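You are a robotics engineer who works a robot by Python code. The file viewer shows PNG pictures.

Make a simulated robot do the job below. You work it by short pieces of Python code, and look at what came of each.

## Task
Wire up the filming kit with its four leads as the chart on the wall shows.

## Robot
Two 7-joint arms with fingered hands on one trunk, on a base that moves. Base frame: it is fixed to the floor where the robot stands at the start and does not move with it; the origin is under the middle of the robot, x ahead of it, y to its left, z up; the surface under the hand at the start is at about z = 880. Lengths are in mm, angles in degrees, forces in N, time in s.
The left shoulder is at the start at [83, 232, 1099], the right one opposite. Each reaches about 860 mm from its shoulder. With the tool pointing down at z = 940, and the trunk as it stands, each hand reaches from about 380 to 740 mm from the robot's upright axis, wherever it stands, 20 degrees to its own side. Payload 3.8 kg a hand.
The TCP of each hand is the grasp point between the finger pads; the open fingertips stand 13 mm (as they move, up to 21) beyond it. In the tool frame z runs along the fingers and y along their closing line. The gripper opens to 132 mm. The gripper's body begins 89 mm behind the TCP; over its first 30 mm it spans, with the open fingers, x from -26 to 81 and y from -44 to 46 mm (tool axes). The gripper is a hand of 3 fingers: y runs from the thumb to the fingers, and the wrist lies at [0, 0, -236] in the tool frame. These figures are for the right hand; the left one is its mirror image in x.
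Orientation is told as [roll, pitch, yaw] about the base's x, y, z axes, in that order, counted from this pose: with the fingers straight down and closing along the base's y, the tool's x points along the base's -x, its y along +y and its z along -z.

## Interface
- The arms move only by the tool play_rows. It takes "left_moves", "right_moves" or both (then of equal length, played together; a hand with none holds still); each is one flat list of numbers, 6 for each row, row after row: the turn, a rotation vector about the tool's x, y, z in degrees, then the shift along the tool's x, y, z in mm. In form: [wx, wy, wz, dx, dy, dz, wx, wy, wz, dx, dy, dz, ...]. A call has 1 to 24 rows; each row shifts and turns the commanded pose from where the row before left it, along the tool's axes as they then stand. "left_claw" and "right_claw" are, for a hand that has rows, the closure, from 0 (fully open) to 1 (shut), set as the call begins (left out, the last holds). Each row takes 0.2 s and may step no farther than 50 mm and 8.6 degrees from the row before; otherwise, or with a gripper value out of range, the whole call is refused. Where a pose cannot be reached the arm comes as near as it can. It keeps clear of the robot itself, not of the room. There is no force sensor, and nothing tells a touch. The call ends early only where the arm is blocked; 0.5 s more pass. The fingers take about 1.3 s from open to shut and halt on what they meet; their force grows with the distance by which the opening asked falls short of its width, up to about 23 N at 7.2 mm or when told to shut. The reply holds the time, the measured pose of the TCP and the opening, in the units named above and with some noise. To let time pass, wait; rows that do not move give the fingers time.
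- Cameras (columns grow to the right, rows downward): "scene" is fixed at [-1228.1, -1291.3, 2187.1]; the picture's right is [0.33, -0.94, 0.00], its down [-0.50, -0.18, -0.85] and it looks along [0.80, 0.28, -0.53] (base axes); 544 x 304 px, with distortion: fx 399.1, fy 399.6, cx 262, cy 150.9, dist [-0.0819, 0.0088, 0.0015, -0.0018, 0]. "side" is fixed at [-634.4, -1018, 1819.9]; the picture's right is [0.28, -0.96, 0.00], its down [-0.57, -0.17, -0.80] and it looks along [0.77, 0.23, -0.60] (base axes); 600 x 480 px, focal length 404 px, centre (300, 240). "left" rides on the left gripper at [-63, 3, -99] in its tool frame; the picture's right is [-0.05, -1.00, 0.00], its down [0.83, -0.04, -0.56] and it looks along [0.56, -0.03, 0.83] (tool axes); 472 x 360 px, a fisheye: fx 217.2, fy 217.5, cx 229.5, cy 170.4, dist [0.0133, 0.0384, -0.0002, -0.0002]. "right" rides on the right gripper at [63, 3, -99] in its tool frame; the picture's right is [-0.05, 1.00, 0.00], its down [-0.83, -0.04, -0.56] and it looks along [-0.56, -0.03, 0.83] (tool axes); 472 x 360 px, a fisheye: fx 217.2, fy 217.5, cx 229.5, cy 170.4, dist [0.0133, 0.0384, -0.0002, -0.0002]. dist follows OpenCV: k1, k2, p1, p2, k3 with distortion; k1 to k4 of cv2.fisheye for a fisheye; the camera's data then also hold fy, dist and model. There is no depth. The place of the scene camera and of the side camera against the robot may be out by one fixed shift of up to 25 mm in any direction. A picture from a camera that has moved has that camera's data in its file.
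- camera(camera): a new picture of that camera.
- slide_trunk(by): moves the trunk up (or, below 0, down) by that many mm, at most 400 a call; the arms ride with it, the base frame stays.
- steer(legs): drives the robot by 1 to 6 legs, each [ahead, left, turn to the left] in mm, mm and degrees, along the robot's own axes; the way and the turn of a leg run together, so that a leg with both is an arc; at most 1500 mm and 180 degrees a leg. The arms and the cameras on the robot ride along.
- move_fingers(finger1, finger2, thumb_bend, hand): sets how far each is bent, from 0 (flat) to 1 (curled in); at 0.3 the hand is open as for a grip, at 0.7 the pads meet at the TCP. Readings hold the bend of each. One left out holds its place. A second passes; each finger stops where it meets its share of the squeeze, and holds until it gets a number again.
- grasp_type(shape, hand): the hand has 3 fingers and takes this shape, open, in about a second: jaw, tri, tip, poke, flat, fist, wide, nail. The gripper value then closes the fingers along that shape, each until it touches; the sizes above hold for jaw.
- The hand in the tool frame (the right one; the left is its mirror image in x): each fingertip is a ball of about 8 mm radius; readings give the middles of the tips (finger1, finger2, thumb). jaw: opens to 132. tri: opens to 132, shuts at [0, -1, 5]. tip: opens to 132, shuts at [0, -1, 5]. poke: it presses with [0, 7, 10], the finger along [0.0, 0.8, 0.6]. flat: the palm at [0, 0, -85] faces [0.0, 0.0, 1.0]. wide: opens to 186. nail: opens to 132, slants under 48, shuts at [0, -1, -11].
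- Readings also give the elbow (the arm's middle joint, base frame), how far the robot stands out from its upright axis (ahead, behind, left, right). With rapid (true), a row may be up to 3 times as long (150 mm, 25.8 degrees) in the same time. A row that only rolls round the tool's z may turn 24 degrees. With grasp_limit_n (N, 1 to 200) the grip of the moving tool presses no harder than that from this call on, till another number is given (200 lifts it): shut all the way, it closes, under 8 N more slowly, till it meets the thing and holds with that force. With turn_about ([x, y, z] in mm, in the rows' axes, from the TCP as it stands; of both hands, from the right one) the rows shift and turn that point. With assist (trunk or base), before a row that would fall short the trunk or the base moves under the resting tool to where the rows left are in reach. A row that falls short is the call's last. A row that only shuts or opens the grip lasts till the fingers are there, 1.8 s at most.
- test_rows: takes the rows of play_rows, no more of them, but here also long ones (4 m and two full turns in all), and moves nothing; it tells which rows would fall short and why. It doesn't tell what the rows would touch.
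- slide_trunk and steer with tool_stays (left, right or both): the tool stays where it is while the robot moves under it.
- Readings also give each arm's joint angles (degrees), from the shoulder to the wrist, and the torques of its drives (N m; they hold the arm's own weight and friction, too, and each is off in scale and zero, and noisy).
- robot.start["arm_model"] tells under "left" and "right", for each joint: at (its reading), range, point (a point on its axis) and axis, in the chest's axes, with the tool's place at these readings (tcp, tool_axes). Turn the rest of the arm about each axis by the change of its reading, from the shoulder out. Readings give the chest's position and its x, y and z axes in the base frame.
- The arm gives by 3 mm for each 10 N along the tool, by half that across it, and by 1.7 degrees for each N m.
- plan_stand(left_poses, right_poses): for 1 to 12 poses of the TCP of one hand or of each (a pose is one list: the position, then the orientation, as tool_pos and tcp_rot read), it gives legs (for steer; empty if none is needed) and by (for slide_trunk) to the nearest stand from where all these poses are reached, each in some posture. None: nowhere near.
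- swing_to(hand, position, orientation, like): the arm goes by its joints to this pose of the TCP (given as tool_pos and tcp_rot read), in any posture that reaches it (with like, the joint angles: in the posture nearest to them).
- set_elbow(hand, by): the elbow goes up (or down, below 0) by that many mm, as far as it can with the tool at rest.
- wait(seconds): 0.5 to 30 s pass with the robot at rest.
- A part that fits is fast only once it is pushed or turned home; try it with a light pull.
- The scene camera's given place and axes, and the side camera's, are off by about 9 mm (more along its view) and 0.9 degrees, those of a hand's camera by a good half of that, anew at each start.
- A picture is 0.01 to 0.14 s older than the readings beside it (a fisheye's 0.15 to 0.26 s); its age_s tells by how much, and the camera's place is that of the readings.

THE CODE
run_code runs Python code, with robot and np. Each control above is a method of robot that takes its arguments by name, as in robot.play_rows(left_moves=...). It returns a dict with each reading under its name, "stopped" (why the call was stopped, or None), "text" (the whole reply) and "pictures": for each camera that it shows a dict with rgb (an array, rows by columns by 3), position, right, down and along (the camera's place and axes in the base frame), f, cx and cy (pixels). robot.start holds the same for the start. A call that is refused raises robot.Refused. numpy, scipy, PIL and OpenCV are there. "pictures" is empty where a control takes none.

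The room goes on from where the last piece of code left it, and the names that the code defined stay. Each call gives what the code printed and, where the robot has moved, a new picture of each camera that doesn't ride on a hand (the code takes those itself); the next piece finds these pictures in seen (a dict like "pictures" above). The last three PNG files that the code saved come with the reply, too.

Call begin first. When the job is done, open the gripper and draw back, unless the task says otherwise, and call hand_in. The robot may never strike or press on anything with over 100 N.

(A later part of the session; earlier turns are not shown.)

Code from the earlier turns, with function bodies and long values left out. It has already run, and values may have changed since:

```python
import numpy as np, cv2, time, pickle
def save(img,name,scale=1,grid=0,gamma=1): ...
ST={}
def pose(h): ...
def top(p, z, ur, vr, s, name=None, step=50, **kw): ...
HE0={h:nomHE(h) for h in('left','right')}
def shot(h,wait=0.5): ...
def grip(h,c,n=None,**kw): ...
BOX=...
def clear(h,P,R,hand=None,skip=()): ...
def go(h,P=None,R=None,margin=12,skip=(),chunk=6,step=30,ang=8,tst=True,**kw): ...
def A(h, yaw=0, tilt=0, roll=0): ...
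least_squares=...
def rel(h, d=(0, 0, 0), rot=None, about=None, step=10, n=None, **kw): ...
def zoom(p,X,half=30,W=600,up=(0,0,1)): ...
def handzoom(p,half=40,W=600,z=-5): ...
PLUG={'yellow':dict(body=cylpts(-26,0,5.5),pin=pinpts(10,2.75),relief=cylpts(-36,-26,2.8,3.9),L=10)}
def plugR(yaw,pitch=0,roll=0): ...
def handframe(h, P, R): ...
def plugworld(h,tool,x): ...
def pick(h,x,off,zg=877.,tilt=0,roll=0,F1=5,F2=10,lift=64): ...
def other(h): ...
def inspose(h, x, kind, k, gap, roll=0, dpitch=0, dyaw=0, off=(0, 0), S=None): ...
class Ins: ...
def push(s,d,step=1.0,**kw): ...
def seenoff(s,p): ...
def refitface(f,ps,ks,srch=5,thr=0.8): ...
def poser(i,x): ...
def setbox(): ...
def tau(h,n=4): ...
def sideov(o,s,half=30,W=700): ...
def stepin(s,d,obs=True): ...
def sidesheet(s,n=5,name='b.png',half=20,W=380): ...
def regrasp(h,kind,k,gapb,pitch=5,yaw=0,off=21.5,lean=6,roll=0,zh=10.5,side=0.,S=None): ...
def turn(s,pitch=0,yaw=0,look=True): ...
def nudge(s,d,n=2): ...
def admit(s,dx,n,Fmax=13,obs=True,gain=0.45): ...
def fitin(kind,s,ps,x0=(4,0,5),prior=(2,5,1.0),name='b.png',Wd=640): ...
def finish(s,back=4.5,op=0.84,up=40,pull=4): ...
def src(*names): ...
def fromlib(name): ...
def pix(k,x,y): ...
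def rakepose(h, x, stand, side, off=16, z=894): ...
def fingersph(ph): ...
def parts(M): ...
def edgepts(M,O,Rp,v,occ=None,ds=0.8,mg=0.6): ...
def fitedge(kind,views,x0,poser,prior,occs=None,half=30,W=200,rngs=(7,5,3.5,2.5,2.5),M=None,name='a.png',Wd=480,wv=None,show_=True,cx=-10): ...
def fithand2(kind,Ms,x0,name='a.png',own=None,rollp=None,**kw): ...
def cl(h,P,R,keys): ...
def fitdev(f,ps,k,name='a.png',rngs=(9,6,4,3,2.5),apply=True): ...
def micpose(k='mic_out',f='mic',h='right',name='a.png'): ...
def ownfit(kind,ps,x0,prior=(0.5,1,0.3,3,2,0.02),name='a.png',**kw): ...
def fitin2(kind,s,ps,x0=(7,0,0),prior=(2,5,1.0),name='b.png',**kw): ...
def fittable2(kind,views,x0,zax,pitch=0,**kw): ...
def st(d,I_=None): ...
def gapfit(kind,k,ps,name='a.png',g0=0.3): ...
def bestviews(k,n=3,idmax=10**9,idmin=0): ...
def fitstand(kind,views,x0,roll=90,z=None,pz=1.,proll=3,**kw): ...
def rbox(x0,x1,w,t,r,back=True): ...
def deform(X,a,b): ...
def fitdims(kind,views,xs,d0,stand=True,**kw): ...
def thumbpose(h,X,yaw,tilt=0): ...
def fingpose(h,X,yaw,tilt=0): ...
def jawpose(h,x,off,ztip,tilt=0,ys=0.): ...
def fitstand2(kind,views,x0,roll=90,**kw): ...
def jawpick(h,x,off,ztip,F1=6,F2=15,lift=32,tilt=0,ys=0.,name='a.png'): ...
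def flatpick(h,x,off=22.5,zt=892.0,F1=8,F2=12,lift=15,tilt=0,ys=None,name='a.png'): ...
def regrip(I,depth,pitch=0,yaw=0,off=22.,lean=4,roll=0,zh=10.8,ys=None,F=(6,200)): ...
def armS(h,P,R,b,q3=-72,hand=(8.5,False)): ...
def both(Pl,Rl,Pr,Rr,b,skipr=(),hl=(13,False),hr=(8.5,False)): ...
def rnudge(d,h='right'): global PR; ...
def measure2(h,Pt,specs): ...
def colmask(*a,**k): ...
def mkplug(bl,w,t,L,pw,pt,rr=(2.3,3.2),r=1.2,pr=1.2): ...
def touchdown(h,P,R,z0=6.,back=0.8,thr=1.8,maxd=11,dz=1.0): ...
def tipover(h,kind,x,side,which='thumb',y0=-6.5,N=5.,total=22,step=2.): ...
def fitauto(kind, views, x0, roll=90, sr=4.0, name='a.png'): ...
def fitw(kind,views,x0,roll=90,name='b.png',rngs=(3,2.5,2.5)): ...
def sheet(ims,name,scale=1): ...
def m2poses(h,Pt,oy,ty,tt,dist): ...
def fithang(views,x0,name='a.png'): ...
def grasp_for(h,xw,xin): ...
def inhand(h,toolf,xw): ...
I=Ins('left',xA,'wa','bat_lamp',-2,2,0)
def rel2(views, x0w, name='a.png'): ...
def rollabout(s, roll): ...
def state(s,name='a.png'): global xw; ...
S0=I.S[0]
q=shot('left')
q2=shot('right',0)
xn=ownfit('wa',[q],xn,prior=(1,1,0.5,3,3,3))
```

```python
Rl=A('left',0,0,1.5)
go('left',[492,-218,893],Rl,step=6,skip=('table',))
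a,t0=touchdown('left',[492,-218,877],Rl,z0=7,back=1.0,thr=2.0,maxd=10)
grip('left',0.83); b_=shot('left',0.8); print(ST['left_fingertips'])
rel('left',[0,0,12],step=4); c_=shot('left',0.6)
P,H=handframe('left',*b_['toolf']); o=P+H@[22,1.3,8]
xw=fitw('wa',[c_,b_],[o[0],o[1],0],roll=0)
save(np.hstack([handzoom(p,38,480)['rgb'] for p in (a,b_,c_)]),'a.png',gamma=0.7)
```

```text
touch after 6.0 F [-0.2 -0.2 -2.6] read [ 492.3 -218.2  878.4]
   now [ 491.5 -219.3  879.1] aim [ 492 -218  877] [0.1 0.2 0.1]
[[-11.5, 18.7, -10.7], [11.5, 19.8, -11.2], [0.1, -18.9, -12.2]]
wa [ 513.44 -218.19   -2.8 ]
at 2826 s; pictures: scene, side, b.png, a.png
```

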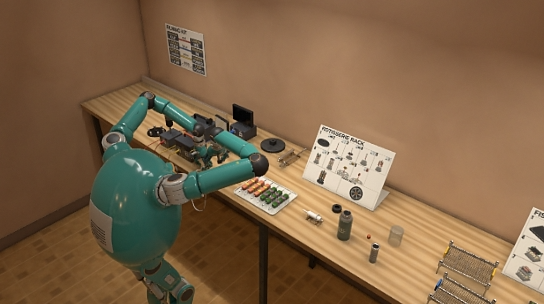

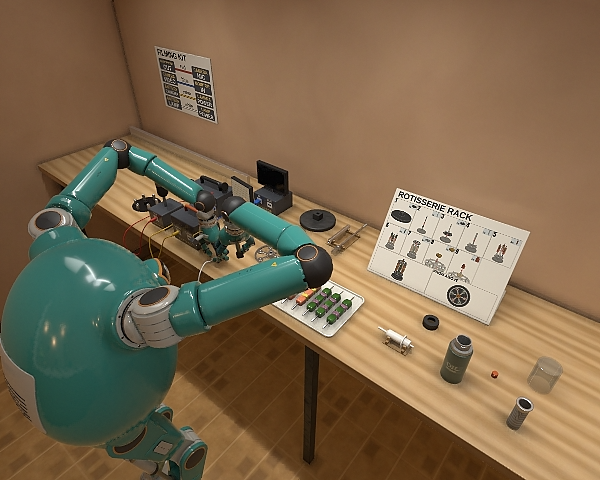

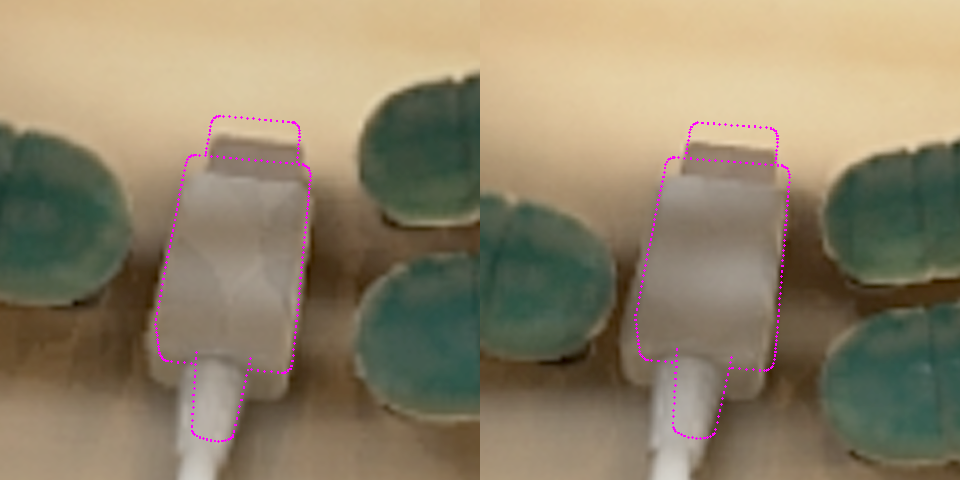

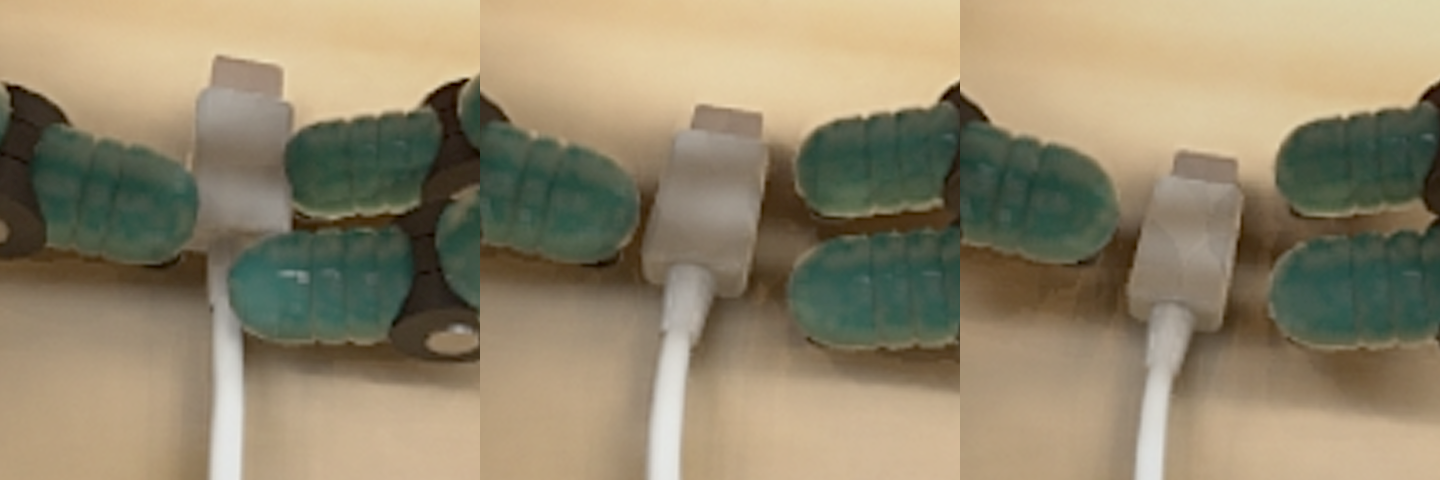

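```python
xw=fitw('wa',[c_,b_],[xw[0]-3.3,xw[1],-3.5],roll=0)
grip('left',0.795)
d=pick('left',[xw[0],xw[1],xw[3]],23.6,zg=876.5,tilt=0.8,roll=1.0,F1=5,F2=10,lift=24)
xA=ownfit('wa',[d],np.array([24,1.8,9,-1,1,0.5]),prior=(2,1,0.3,3,2,0.5),name='c.png')
```

```text
wa [ 510.04 -218.04   -4.64]
down [ 487.  -217.3  876.7] [ 486.4 -217.1    0. ]
shut 8.6 [[-12.4, 6.7, -10.8], [11.7, 12.7, -10.6], [-0.1, -16.2, -12.6]]
lifted 8.5 [[-12.4, 8.3, -11.1], [11.7, 12.7, -10.6], [-0.1, -16.2, -12.6]]
firm 7.5 [[-11.8, 7.4, -11.0], [11.7, 12.7, -10.6], [0.2, -14.8, -11.7]]
own [22.51  1.67  8.98 -1.21 -1.51  0.79] tip [31.51  1.48  8.74] was [33.    1.64  9.16]
at 2836 s; pictures: scene, side, b.png, a.png, c.png
```

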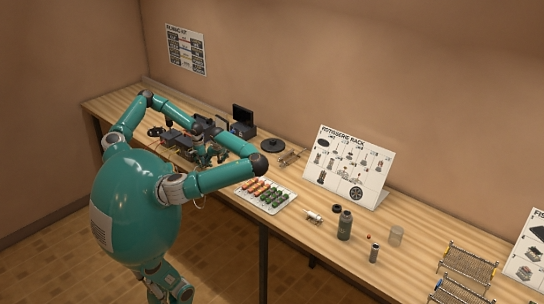

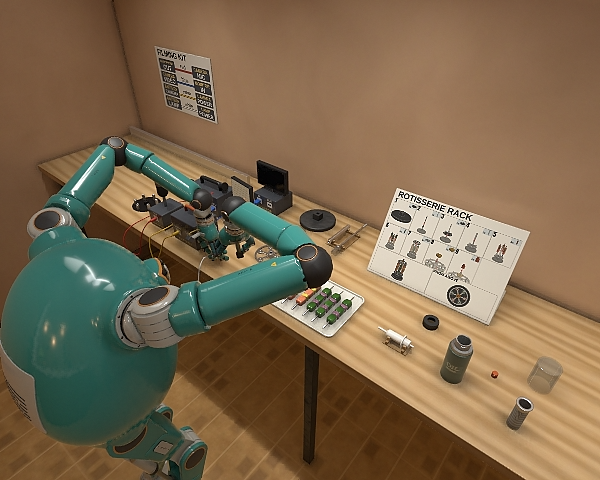

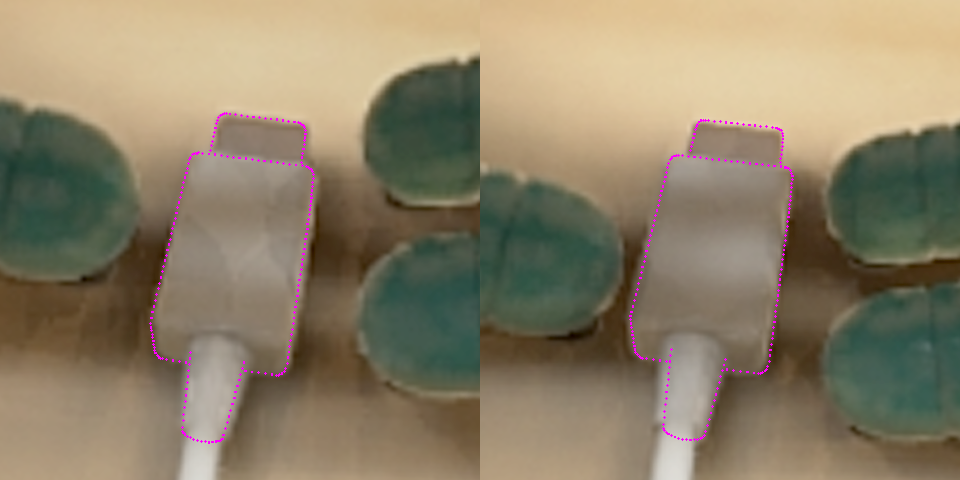

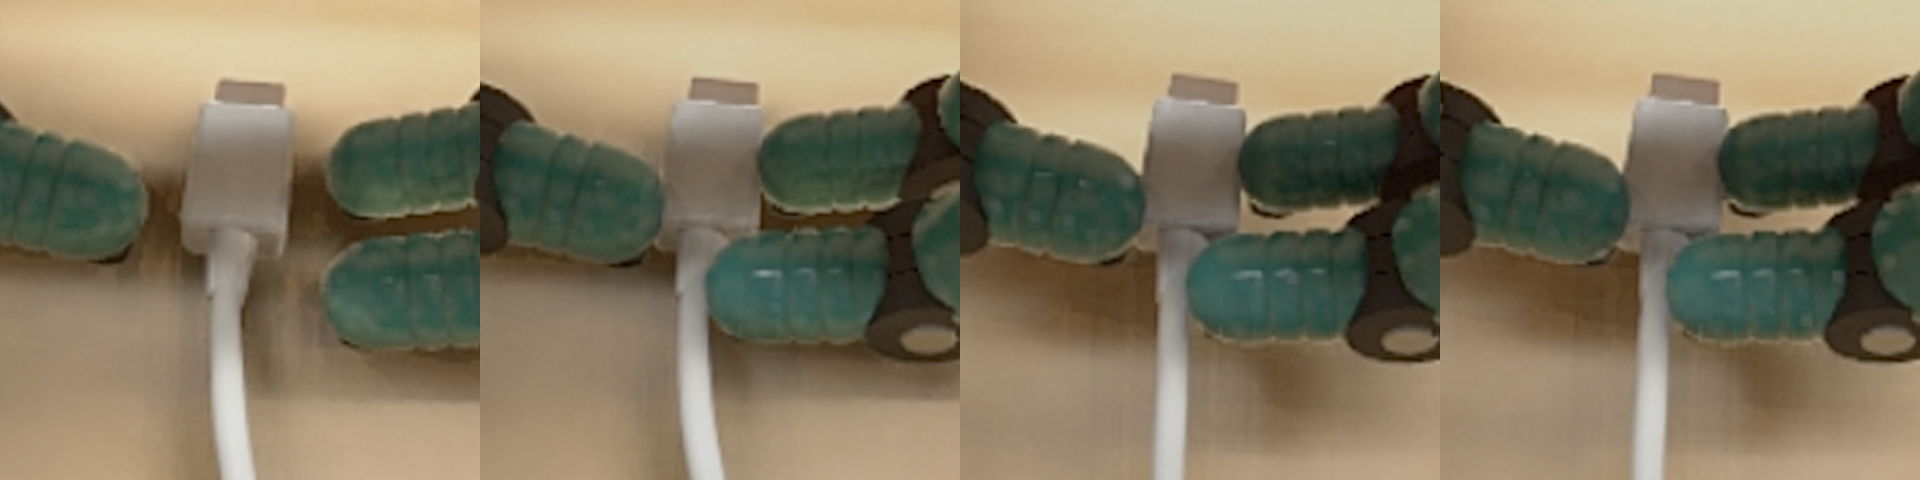

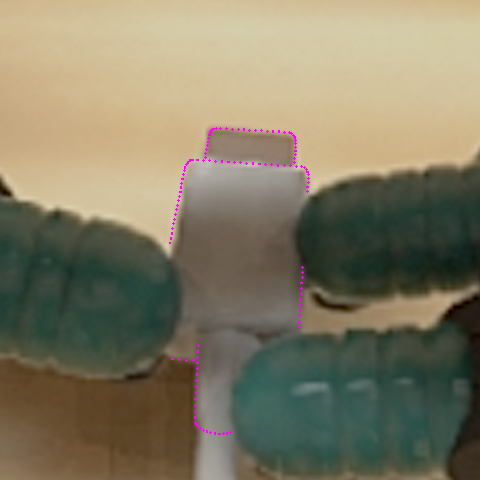

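```python
go('left',[450,-215,960],A('left',-5,0,0),step=12,ang=5)
go('left',[415,-200,1050],A('left',-15,4,0),step=15,ang=6)
MA=measure2('left',[420,-210,1070],((70,25,8,190),(85,55,12,190),(88,80,10,190)))
xA=fithand2('wa',MA,xA,own=[MA[-1][1]]); print(xA.round(2))
xA=fithand2('wa',MA,xA[:6],own=[MA[-1][1]])[:6]; print(xA.round(2))
for dp in (0,1,2):
    P,R=inspose('left',xA,'wa','bat_lamp',-9,dpitch=dp); print(dp,P.round(1),clear('left',P,R,hand=(14.,True)))
```

```text
move off by [ 2.6  0.1 -1.8] 0.5
42.4 7.5 36.5
43.8 7.5 36.5
50.6 7.5 36.5
left [22.88  1.86  9.25 -1.14  0.89  5.15] view offs [-0.55  0.72  0.26  0.39 -0.07 -0.42] tip [31.88  1.68  9.39]
[22.88  1.86  9.25 -1.14  0.89  5.15 -0.55  0.72  0.26  0.39 -0.07 -0.42]
left [22.65  1.89  9.36 -1.08  0.89  5.63] view offs [-0.38  0.67  0.24  0.31 -0.13 -0.47] tip [31.65  1.72  9.5 ]
[22.65  1.89  9.36 -1.08  0.89  5.63]
0 [464.6 -95.6 916.3] (-1.6, 'bat', [12, 39, -70])
1 [464.7 -95.6 915.7] (-0.5, 'bat', [12, 39, -70])
2 [464.9 -95.6 915.2] (0.7, 'bat', [12, 39, -70])
at 2849 s; pictures: scene, side, a.png
```

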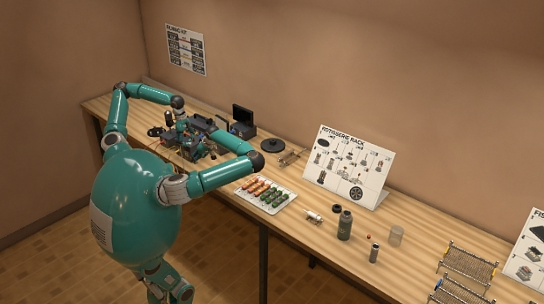

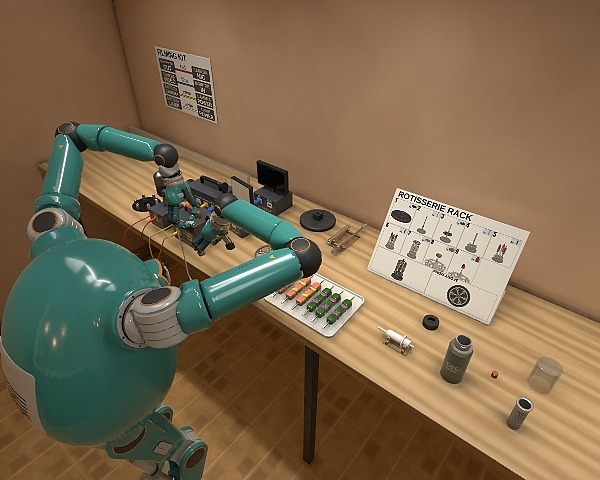

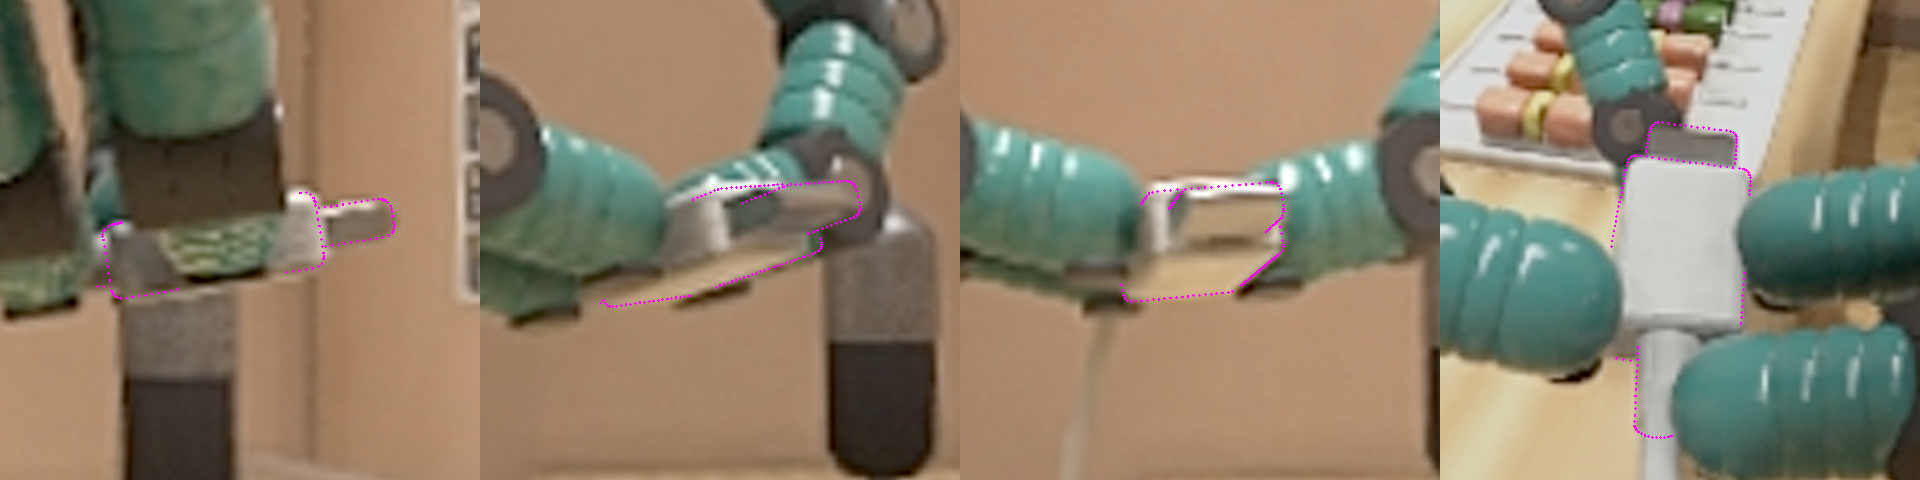

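```python
xA=np.array([22.8,1.87,9.3,-1.1,0.9,4.3])
go('right',[420,-380,1040],A('right',70,30,0),step=20,ang=7)
go('left',[405,-150,1030],A('left',-10,2,0),step=20,ang=7)
P,R=inspose('left',xA,'wa','bat_lamp',45,dpitch=0.5)
print(go('left',P+[0,-5,25],R,step=15,ang=5))
P,R=inspose('left',xA,'wa','bat_lamp',28,dpitch=0.5)
print(go('left',P,R,step=8,ang=5,margin=8))
Ro=A('right',88,32); C=np.array([474,-320,985.]); Po=C-Ro@HE0['right'][1]
print(go('right',Po,Ro,step=20,ang=6))
I=Ins('left',xA,'wa','bat_lamp',0,0.5,0); I.look(); I.to(18); I.to(10); I.to(5); I.to(2); I.to(2); I.tau0=tau('left')
o,_=plugworld('left',I.p['toolf'],xA); xw=np.r_[o,0,0.5,0]; xn=state(I,'b.png'); I.sheet(2)
```

```text
move off by [-2.  -1.3 -2.3] 0.5
move off by [-0.3  0.3 -4.2] 0.3
move off by [-0.  -2.5  3.3] 0.2
(44.0, 'yplug3', [0, -36, -20])
(17.6, 'yplug3', [0, -44, -33])
move off by [-0.3  2.9 -0.9] 0.5
(36.3, 'table', [12, 26, 4])
tip(depth,left,up): est [-26.59  -0.32  -0.81] seen [-26.59  -0.32  -0.81] read [-26.43   0.23  -0.58] plate [-0.55  0.35] rms 7 vis 1.00 open 7.5
tip(depth,left,up): est [-18.77   0.74  -0.26] seen [-19.14   0.79  -0.01] read [-18.99   1.23   0.19] plate [-0.43  0.33] rms 7 vis 0.95 open 7.5
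tip(depth,left,up): est [-9.71  0.23  0.45] seen [-9.76  0.24  0.61] read [-9.76  1.05  0.63] plate [-0.81  0.02] rms 6 vis 0.76 open 7.5
tip(depth,left,up): est [-5.3  -0.1  -0.03] seen [-5.72 -0.15  0.37] read [-5.74  0.36  0.37] plate [-0.5  -0.02] rms 6 vis 0.68 open 7.5
tip(depth,left,up): est [-2.08  0.33 -0.05] seen [-2.15  0.44 -0.01] read [-1.53  0.98  0.67] plate [-0.53  1.26] rms 7 vis 0.57 open 7.5
tip(depth,left,up): est [-2.06  0.34 -0.03] seen [-2.13  0.46  0.01] read [-1.53  0.98  0.67] plate [-0.51  1.22] rms 7 vis 0.57 open 7.5
world [476.43 -91.52 925.8    0.35   1.17   1.74  -1.19  -0.12] tip [-1.88  0.38 -0.24] hand [22.45  1.79  9.5  -1.22  1.58  5.78]
at 2871 s; pictures: scene, side, b.png, a.png
```

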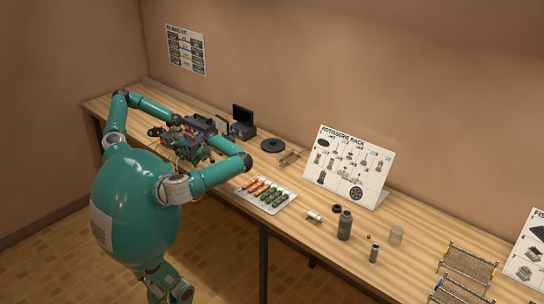

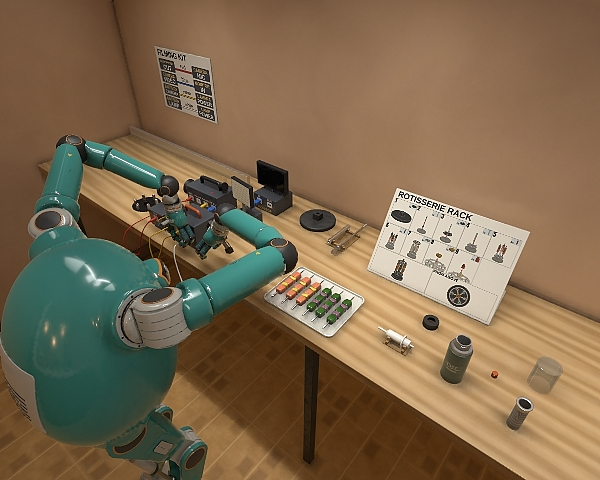

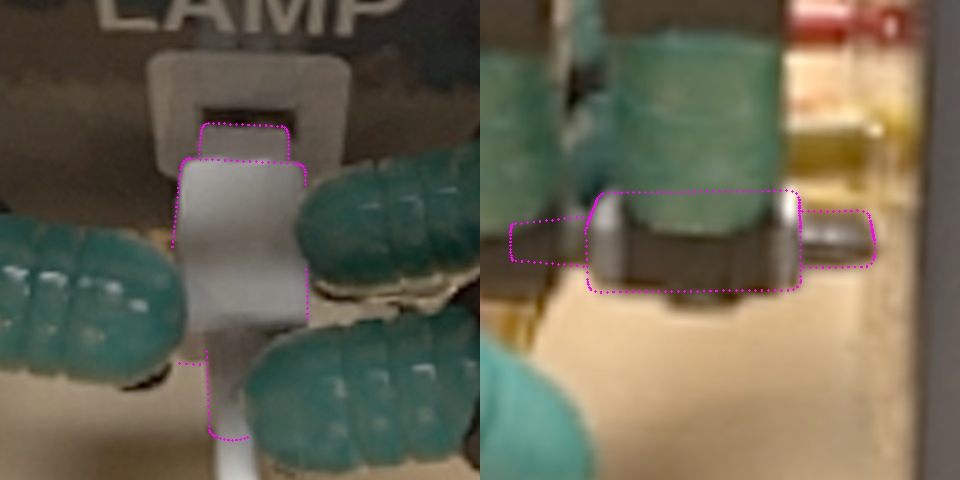

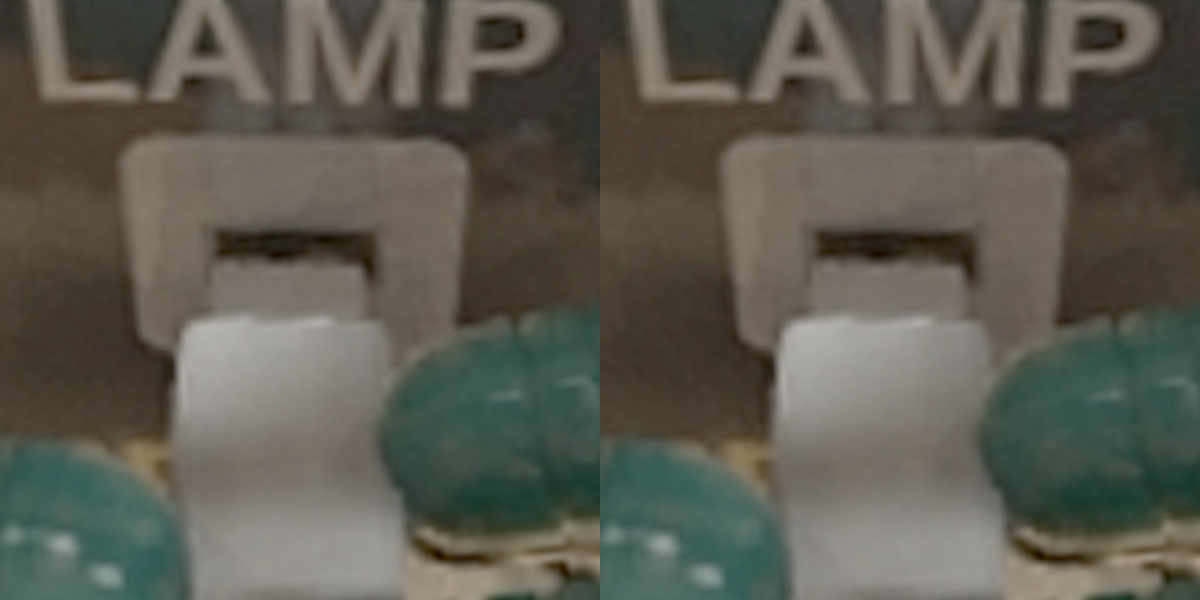

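```python
st((1.2,-0.4,0.1),I)
for i in range(9):
    admit(I,1.0,1,Fmax=7,obs=False,gain=0.15)
    if I.f[0]>5.0: break
xn=state(I,'b.png'); I.sheet(3)
```

```text
tip(depth,left,up): est [-0.86 -0.06  0.07] seen [-2.22 -0.36  0.5 ] read [-2.11 -0.36  0.61] plate [-0.    0.21] rms 6 vis 0.60 open 7.5
   step (1.2, -0.4, 0.1) F [-0.  -0.1  0.5]
tip(depth,left,up): est [ 0.14 -0.05 -0.  ] seen [-0.65 -0.43  0.29] read [-0.24 -0.07  0.74] plate [-0.34  0.85] rms 7 vis 0.55 open 7.5
   step [ 1.    0.01 -0.07] F [-0.   0.   0.4]
tip(depth,left,up): est [ 1.14 -0.05 -0.07] seen [-0.07 -1.07  0.07] read [ 0.15 -0.72  0.32] plate [-0.34  0.46] rms 7 vis 0.56 open 7.5
   step [ 1.   -0.   -0.06] F [ 0.8 -0.3  0.6]
tip(depth,left,up): est [ 2.14 -0.   -0.15] seen [ 0.32 -1.08  0.25] read [ 0.43 -1.03  0.37] plate [-0.04  0.22] rms 8 vis 0.56 open 7.5
   step [ 1.    0.04 -0.08] F [ 1.9 -0.4  0.5]
tip(depth,left,up): est [ 3.14  0.06 -0.23] seen [ 1.41 -0.6   0.3 ] read [ 1.93 -0.93  0.81] plate [0.35 1.01] rms 7 vis 0.51 open 7.5
   step [ 1.    0.07 -0.08] F [3.  0.1 0.6]
tip(depth,left,up): est [ 4.14  0.05 -0.32] seen [ 1.59 -0.5   0.48] read [ 1.75 -0.67  0.64] plate [0.18 0.31] rms 8 vis 0.52 open 7.4
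   step [ 1.   -0.01 -0.09] F [3.7 0.3 0.7]
tip(depth,left,up): est [ 5.14  0.01 -0.42] seen [ 1.96 -0.74  0.32] read [ 2.1  -0.77  0.47] plate [0.04 0.29] rms 8 vis 0.52 open 7.4
   step [ 1.   -0.05 -0.1 ] F [ 5.4 -0.4  0.4]
world [477.39 -93.05 925.9    1.24   2.75   2.78   0.56   0.28] tip [-0.93 -0.46  1.04] hand [19.78  2.05  9.77 -0.47  3.32  6.83]
at 2881 s; pictures: scene, side, b.png, a.png
```

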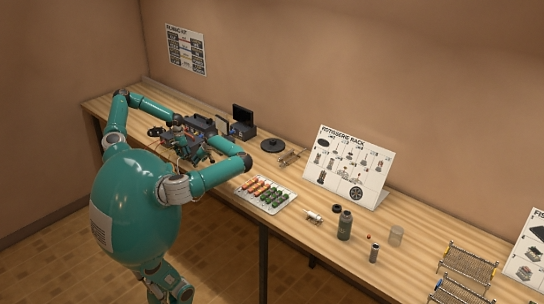

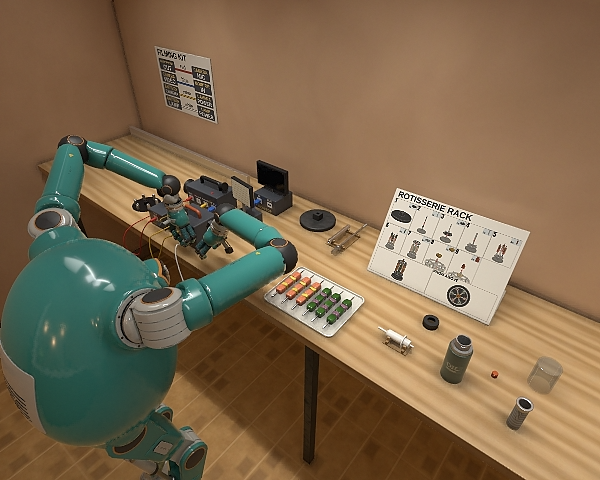

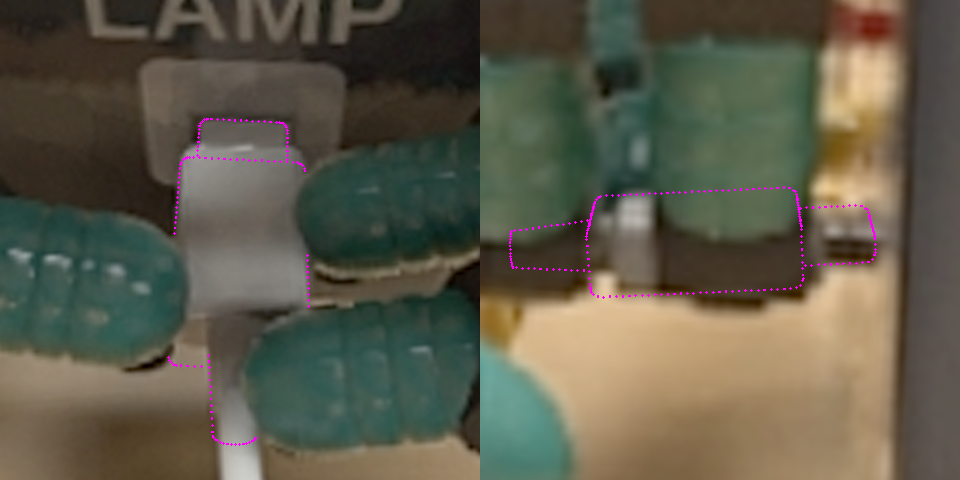

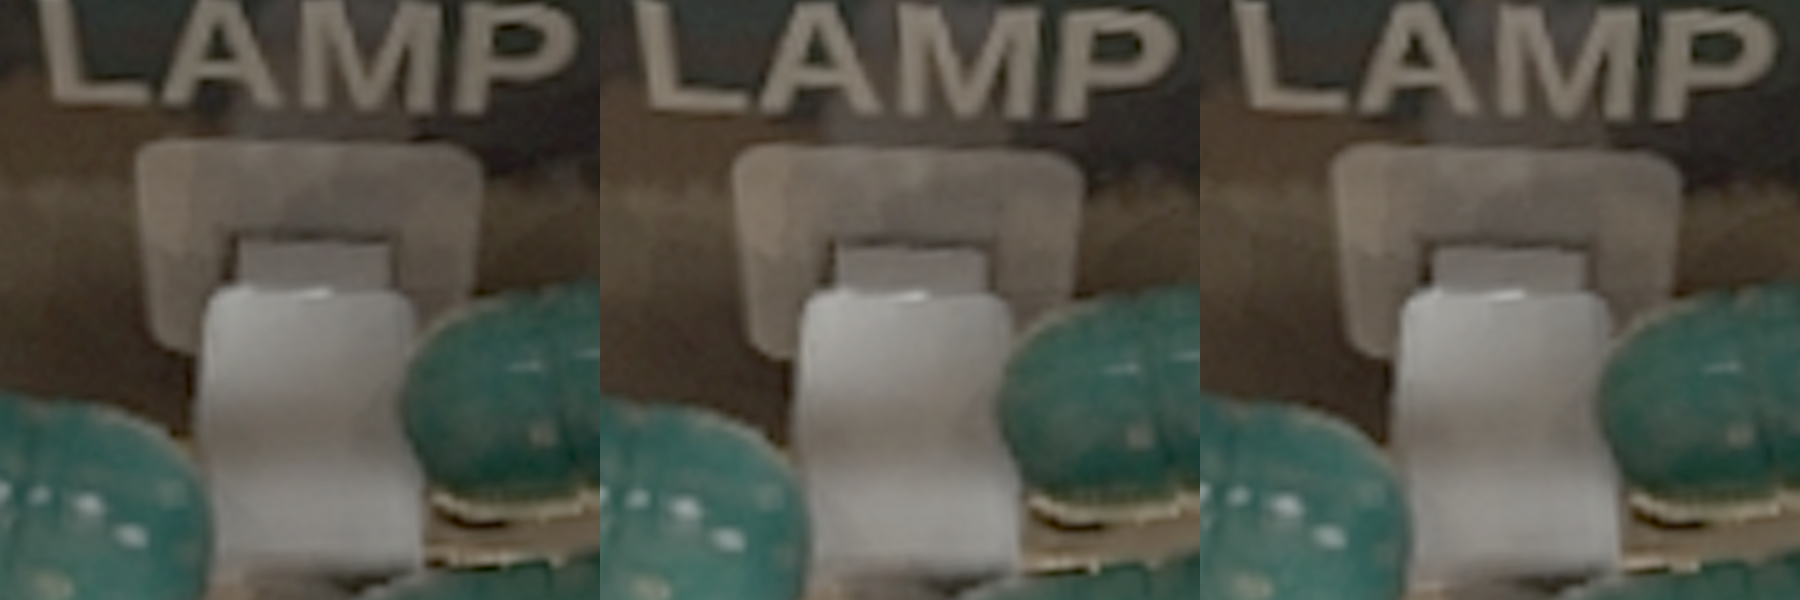

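```python
def state(s,name='a.png',x=None):
    global xw
    q2=shot(other(s.h),0); q=s.p; x=s.x if x is None else x
    o,Rw=plugworld(s.h,q['toolf'],x); a=least_squares(lambda a:(plugR(*a)-Rw).ravel(),[0,0,0.]).x
    xw=rel2([q,q2],np.r_[o,a],name); xn=inhand(s.h,q['toolf'],xw[:6])
    print('world',xw.round(2),'tip',(xw[:3]+plugR(*xw[3:6])@[PLUG[s.kind]['L'],0,0]-s.S[0]-seenoff(s,q)).round(2),'hand',xn.round(2)); return xn
from scipy.optimize import least_squares
grip('left',1.0,grasp_limit_n=200)
fprev=I.f[0]
for i in range(8):
    d=(1.2,float(np.clip(-0.15*I.f[1],-.4,.4)),float(np.clip(-0.15*I.f[2],-.4,.4)))
    I.f=I.nudge(d,n=1); I.look(False); print('   ',np.round(d,2),'F',I.f.round(1))
    if I.f[0]>14.5 or I.f[0]<fprev-3: break
    fprev=I.f[0]
xn=state(I,'b.png'); I.sheet(3)
```

```text
tip(depth,left,up): est [ 6.34  0.06 -0.49] seen [ 2.79 -0.16  0.23] read [ 3.05 -0.31  0.49] plate [0.15 0.52] rms 8 vis 0.48 open 5.6
    [ 1.2   0.05 -0.07] F [5.8 1.2 0.9]
tip(depth,left,up): est [ 7.54 -0.12 -0.62] seen [ 3.44 -0.47  0.36] read [ 3.54 -0.29  0.47] plate [-0.18  0.21] rms 8 vis 0.47 open 5.5
    [ 1.2  -0.19 -0.13] F [6.2 0.1 0.8]
tip(depth,left,up): est [ 8.74 -0.14 -0.74] seen [ 3.95 -0.54  0.21] read [ 4.05 -0.38  0.32] plate [-0.16  0.21] rms 8 vis 0.46 open 5.5
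    [ 1.2  -0.01 -0.12] F [ 8.3 -0.2  0. ]
tip(depth,left,up): est [ 9.94 -0.1  -0.74] seen [ 4.92 -0.65 -0.79] read [ 5.18  0.06 -0.49] plate [-0.7   0.56] rms 8 vis 0.45 open 5.5
    [ 1.2   0.04 -0.  ] F [11.3 -0.5  0. ]
tip(depth,left,up): est [11.14 -0.03 -0.74] seen [ 5.06 -0.65 -0.8 ] read [ 5.31  0.02 -0.54] plate [-0.66  0.51] rms 8 vis 0.45 open 5.5
    [ 1.2   0.07 -0.  ] F [11.8  0.   0.8]
tip(depth,left,up): est [12.34 -0.03 -0.86] seen [ 5.47 -0.44 -0.79] read [ 6.2  -0.28 -0.07] plate [-0.13  1.47] rms 9 vis 0.41 open 5.4
    [ 1.2  -0.   -0.12] F [12.8  0.5 -0.3]
tip(depth,left,up): est [13.54 -0.11 -0.82] seen [ 5.84 -0.65 -1.1 ] read [ 6.58 -0.49 -0.37] plate [-0.13  1.49] rms 10 vis 0.41 open 5.3
    [ 1.2  -0.08  0.04] F [14.  -0.2  0.3]
tip(depth,left,up): est [14.74 -0.08 -0.87] seen [ 8.97 -0.52 -0.15] read [ 9.36 -0.16  0.23] plate [-0.34  0.79] rms 9 vis 0.31 open 5.3
    [ 1.2   0.03 -0.05] F [ 9.6 -0.4  1.3]
world [487.08 -92.56 925.46   0.58   3.62  -0.27  -0.64  -0.26] tip [ 8.76 -0.46  0.24] hand [22.21  1.87  9.57 -1.24  4.22  3.79]
at 2891 s; pictures: scene, side, b.png, a.png
```

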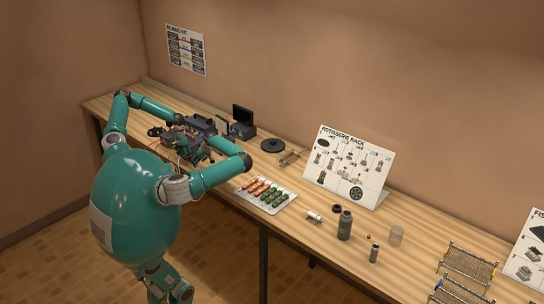

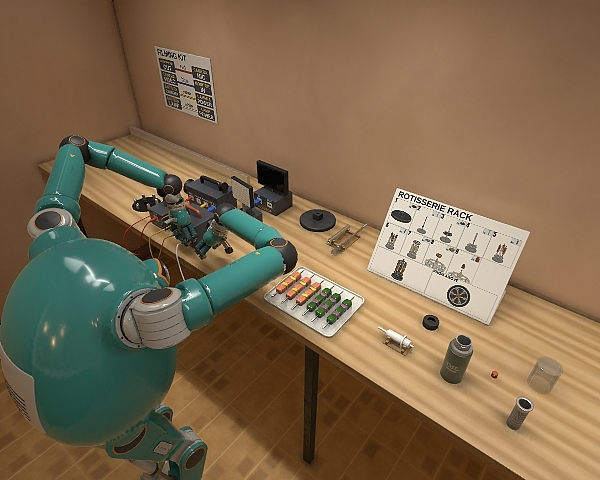

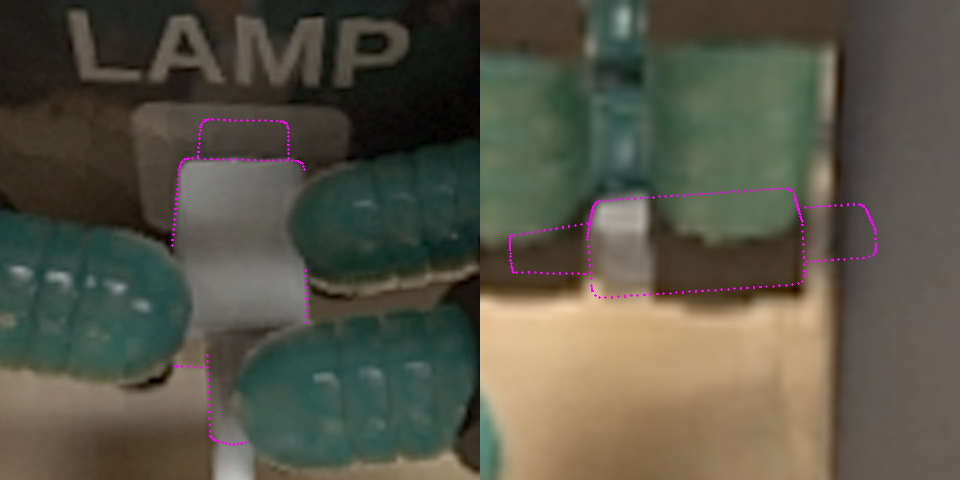

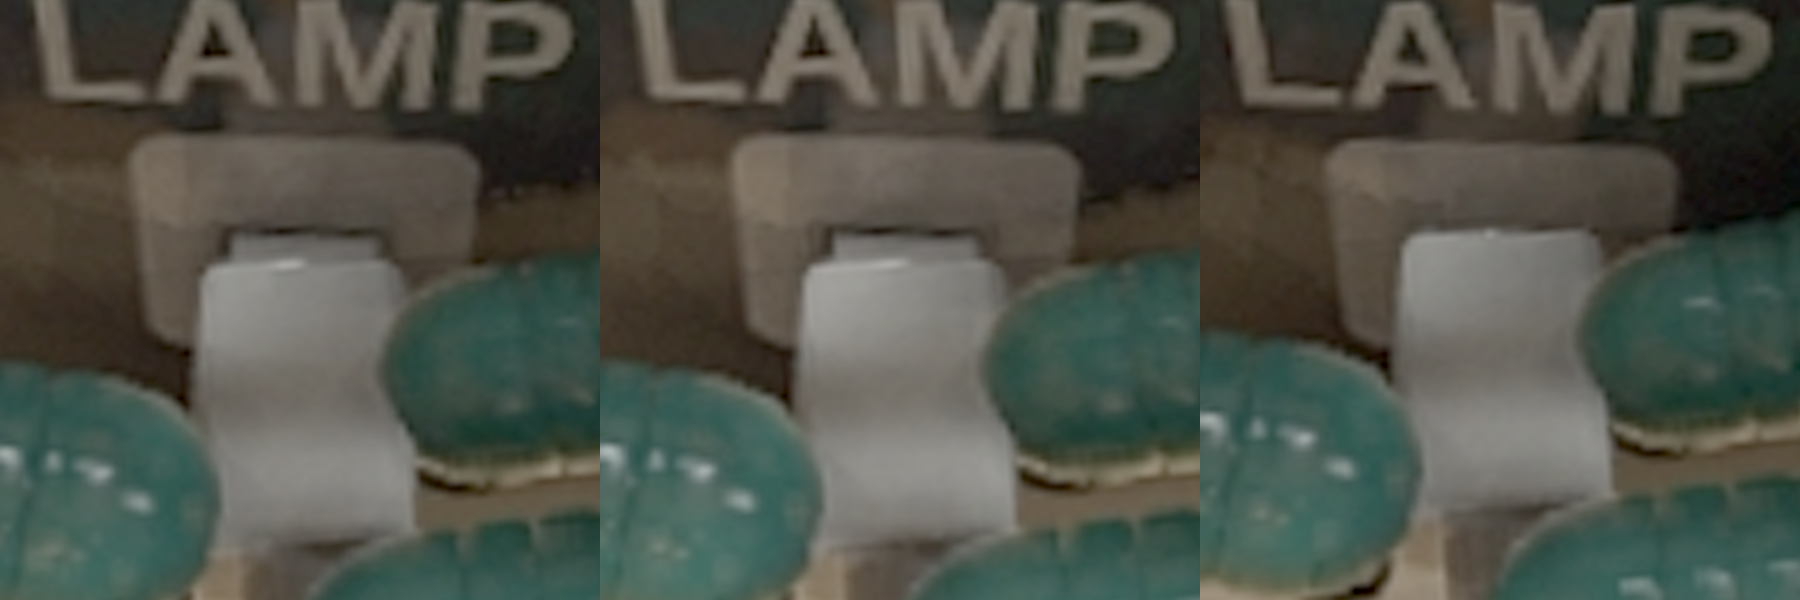

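```python
st((1,0,-0.2),I); st((1,0,0),I)
n0=len(I.log)
q=finish(I,back=6.5,op=0.82,up=40,pull=4)
q2=shot('right',0)
save(np.hstack([zoom(p,S0+[-12,0,0],35,600)['rgb'] for p in (q,q2)]),'b.png',gamma=0.7)
xw=fitedge('wa',[q,q2],np.r_[S0,0,0,0],lambda i,x:(x[:3],plugR(*x[3:6])),[2,2,2,3,3,3],[fingersph(p) for p in (q,q2)],M={k:v for k,v in PLUG['wa'].items() if k not in('pin','_eq')},name='a.png'); print((xw[:3]-S0).round(2),xw[3:].round(1))
```

```text
tip(depth,left,up): est [15.74 -0.08 -1.07] seen [ 9.14 -0.47 -0.19] read [ 9.56 -0.07  0.21] plate [-0.38  0.84] rms 9 vis 0.30 open 5.3
   step (1, 0, -0.2) F [11.7 -0.6 -0.1]
tip(depth,left,up): est [16.74 -0.08 -1.07] seen [10.69 -0.04 -1.07] read [11.33 -0.11 -0.48] plate [0.1  1.29] rms 9 vis 0.27 open 4.6
   step (1, 0, 0) F [12.1  0.3 -0.2]
unload [-1.5 -1.7 -1.2]
pull [-3.2 -1.1 -1.8]
tip(depth,left,up): est [ 9.24 -0.08 -1.07] seen [ 9.3  -0.33 -0.59] read [ 9.91 -0.89 -0.04] plate [0.59 1.19] rms 9 vis 0.31 open 4.6
back [-1.  -0.8 -1.6]
[ 1.49 -0.35 -0.82] [ 2.2 -2.6 -1. ]
at 2903 s; pictures: scene, side, b.png, a.png
```

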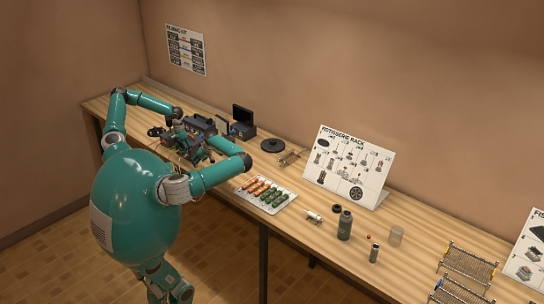

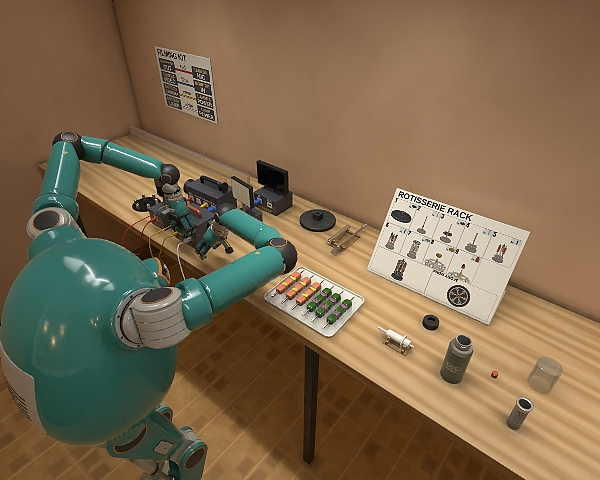

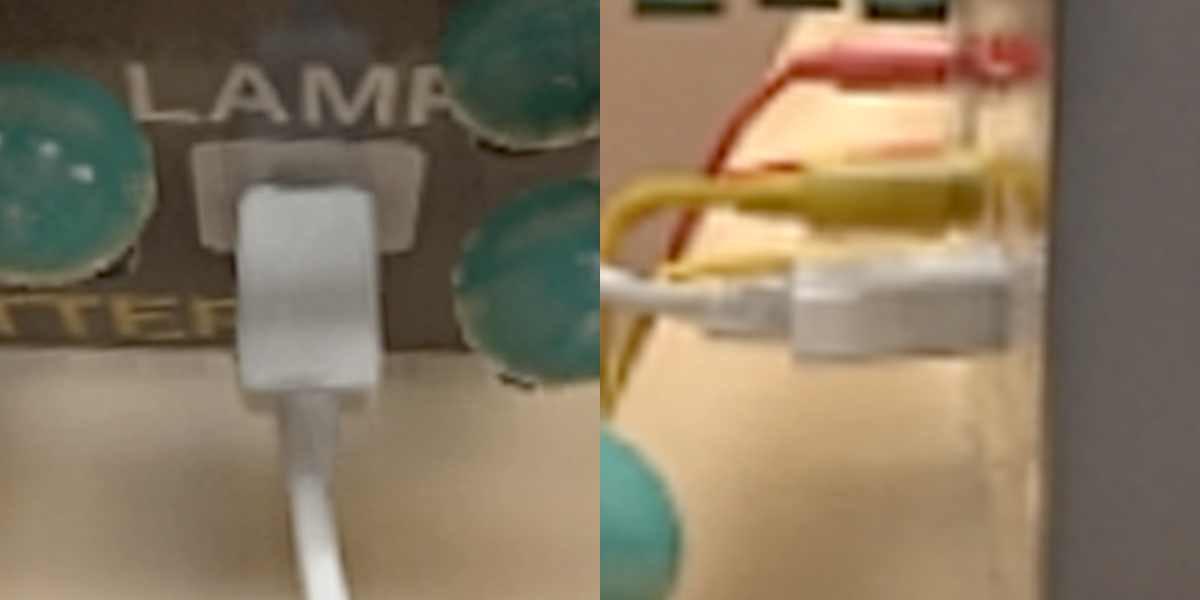

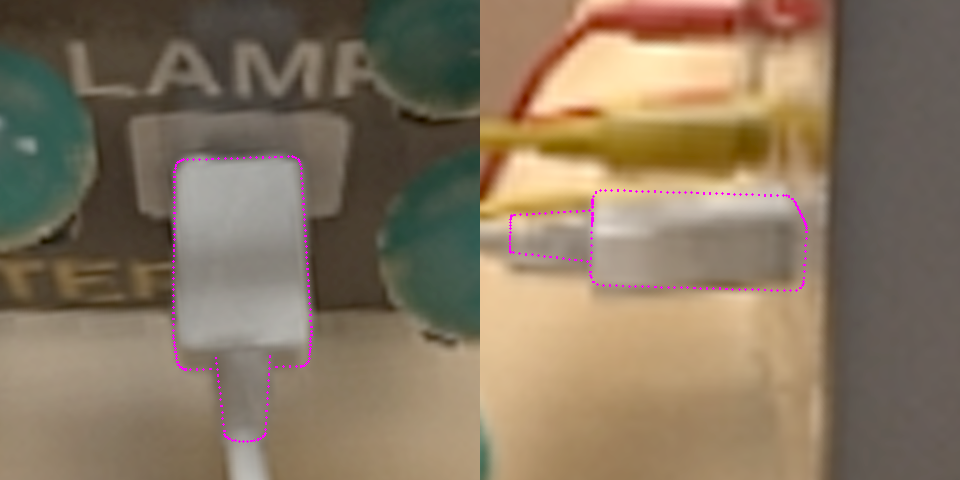

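```python
BOX['wplug']=np.array([450,488,-100.5,-84.5,920,930,0.]) if isinstance(BOX['yplug3'],np.ndarray) else (450,488,-100.5,-84.5,920,930,0.)
go('right',[440,-330,1010],A('right',70,25,0),step=15,ang=6)
go('right',[430,-560,1100],A('right',30,10,0),step=25,ang=7)
P,R=pose('left'); go('left',P+[-25,0,60],R,step=12,margin=3)
go('left',[430,-220,1020],A('left',0,0,0),step=20)
go('left',[488,-370,950],A('left',0,0,0),step=20)
c1=shot('left',0.8)
top(c1,889,(440,580),(-440,-300),5,'a.png',10); sheet([c1['rgb']],'b.png',2)
```

```text
at 2916 s; pictures: scene, side, a.png, b.png
```

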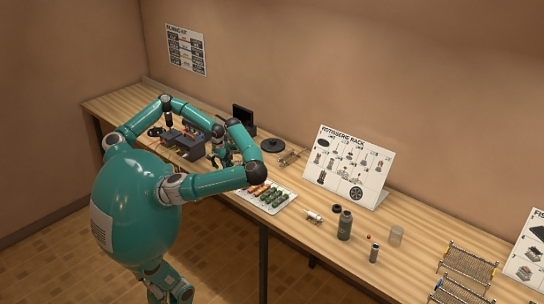

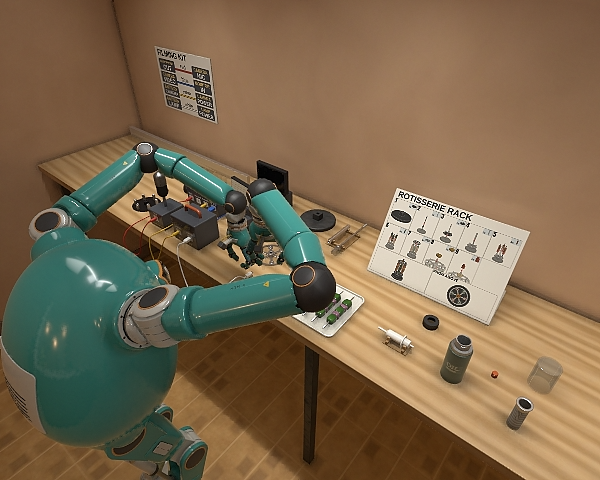

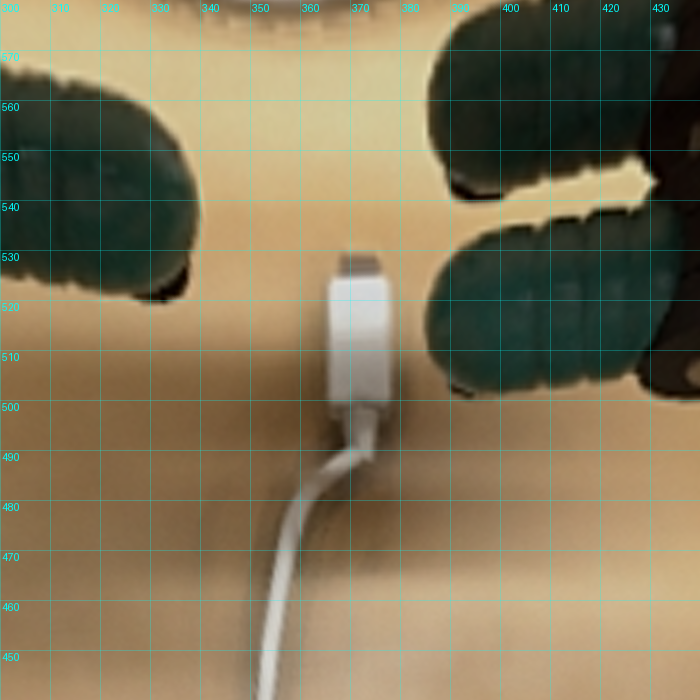

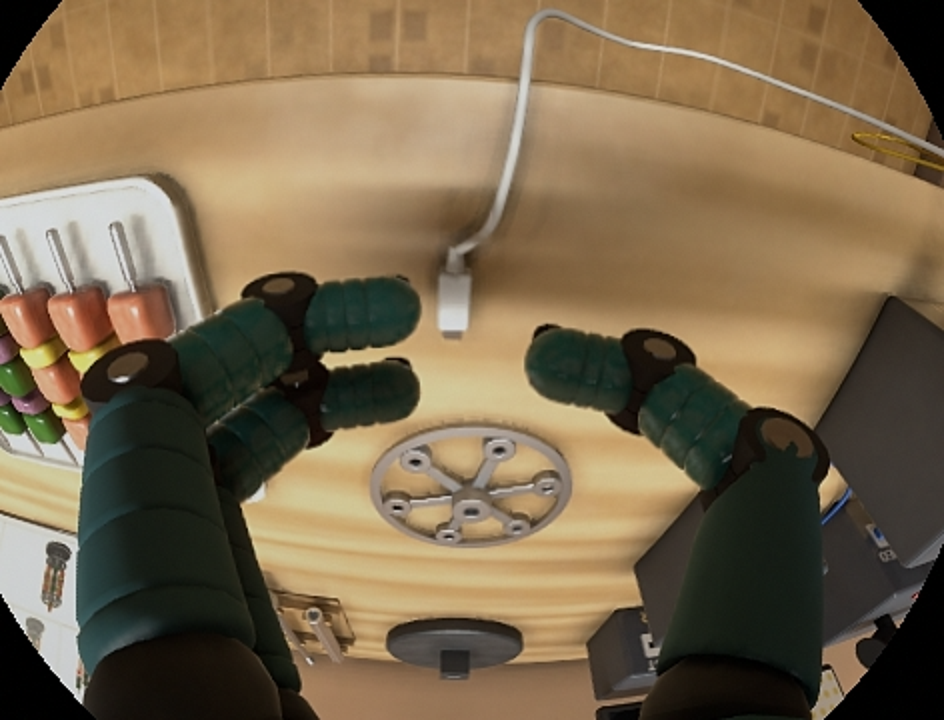

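```python
grip('left',0.82)
go('left',[500,-373,905],A('left',0,0,0),step=10,skip=('table',))
c2=shot('left',0.8)
xc=fitw('wc',[c2,c1],[525,-372,0],roll=0)
save(zoom(c2,[512,-372,885],30,700)['rgb'],'a.png',gamma=0.8)
```

```text
wc [ 525.33 -371.77    0.56]
at 2918 s; pictures: scene, side, b.png, a.png
```

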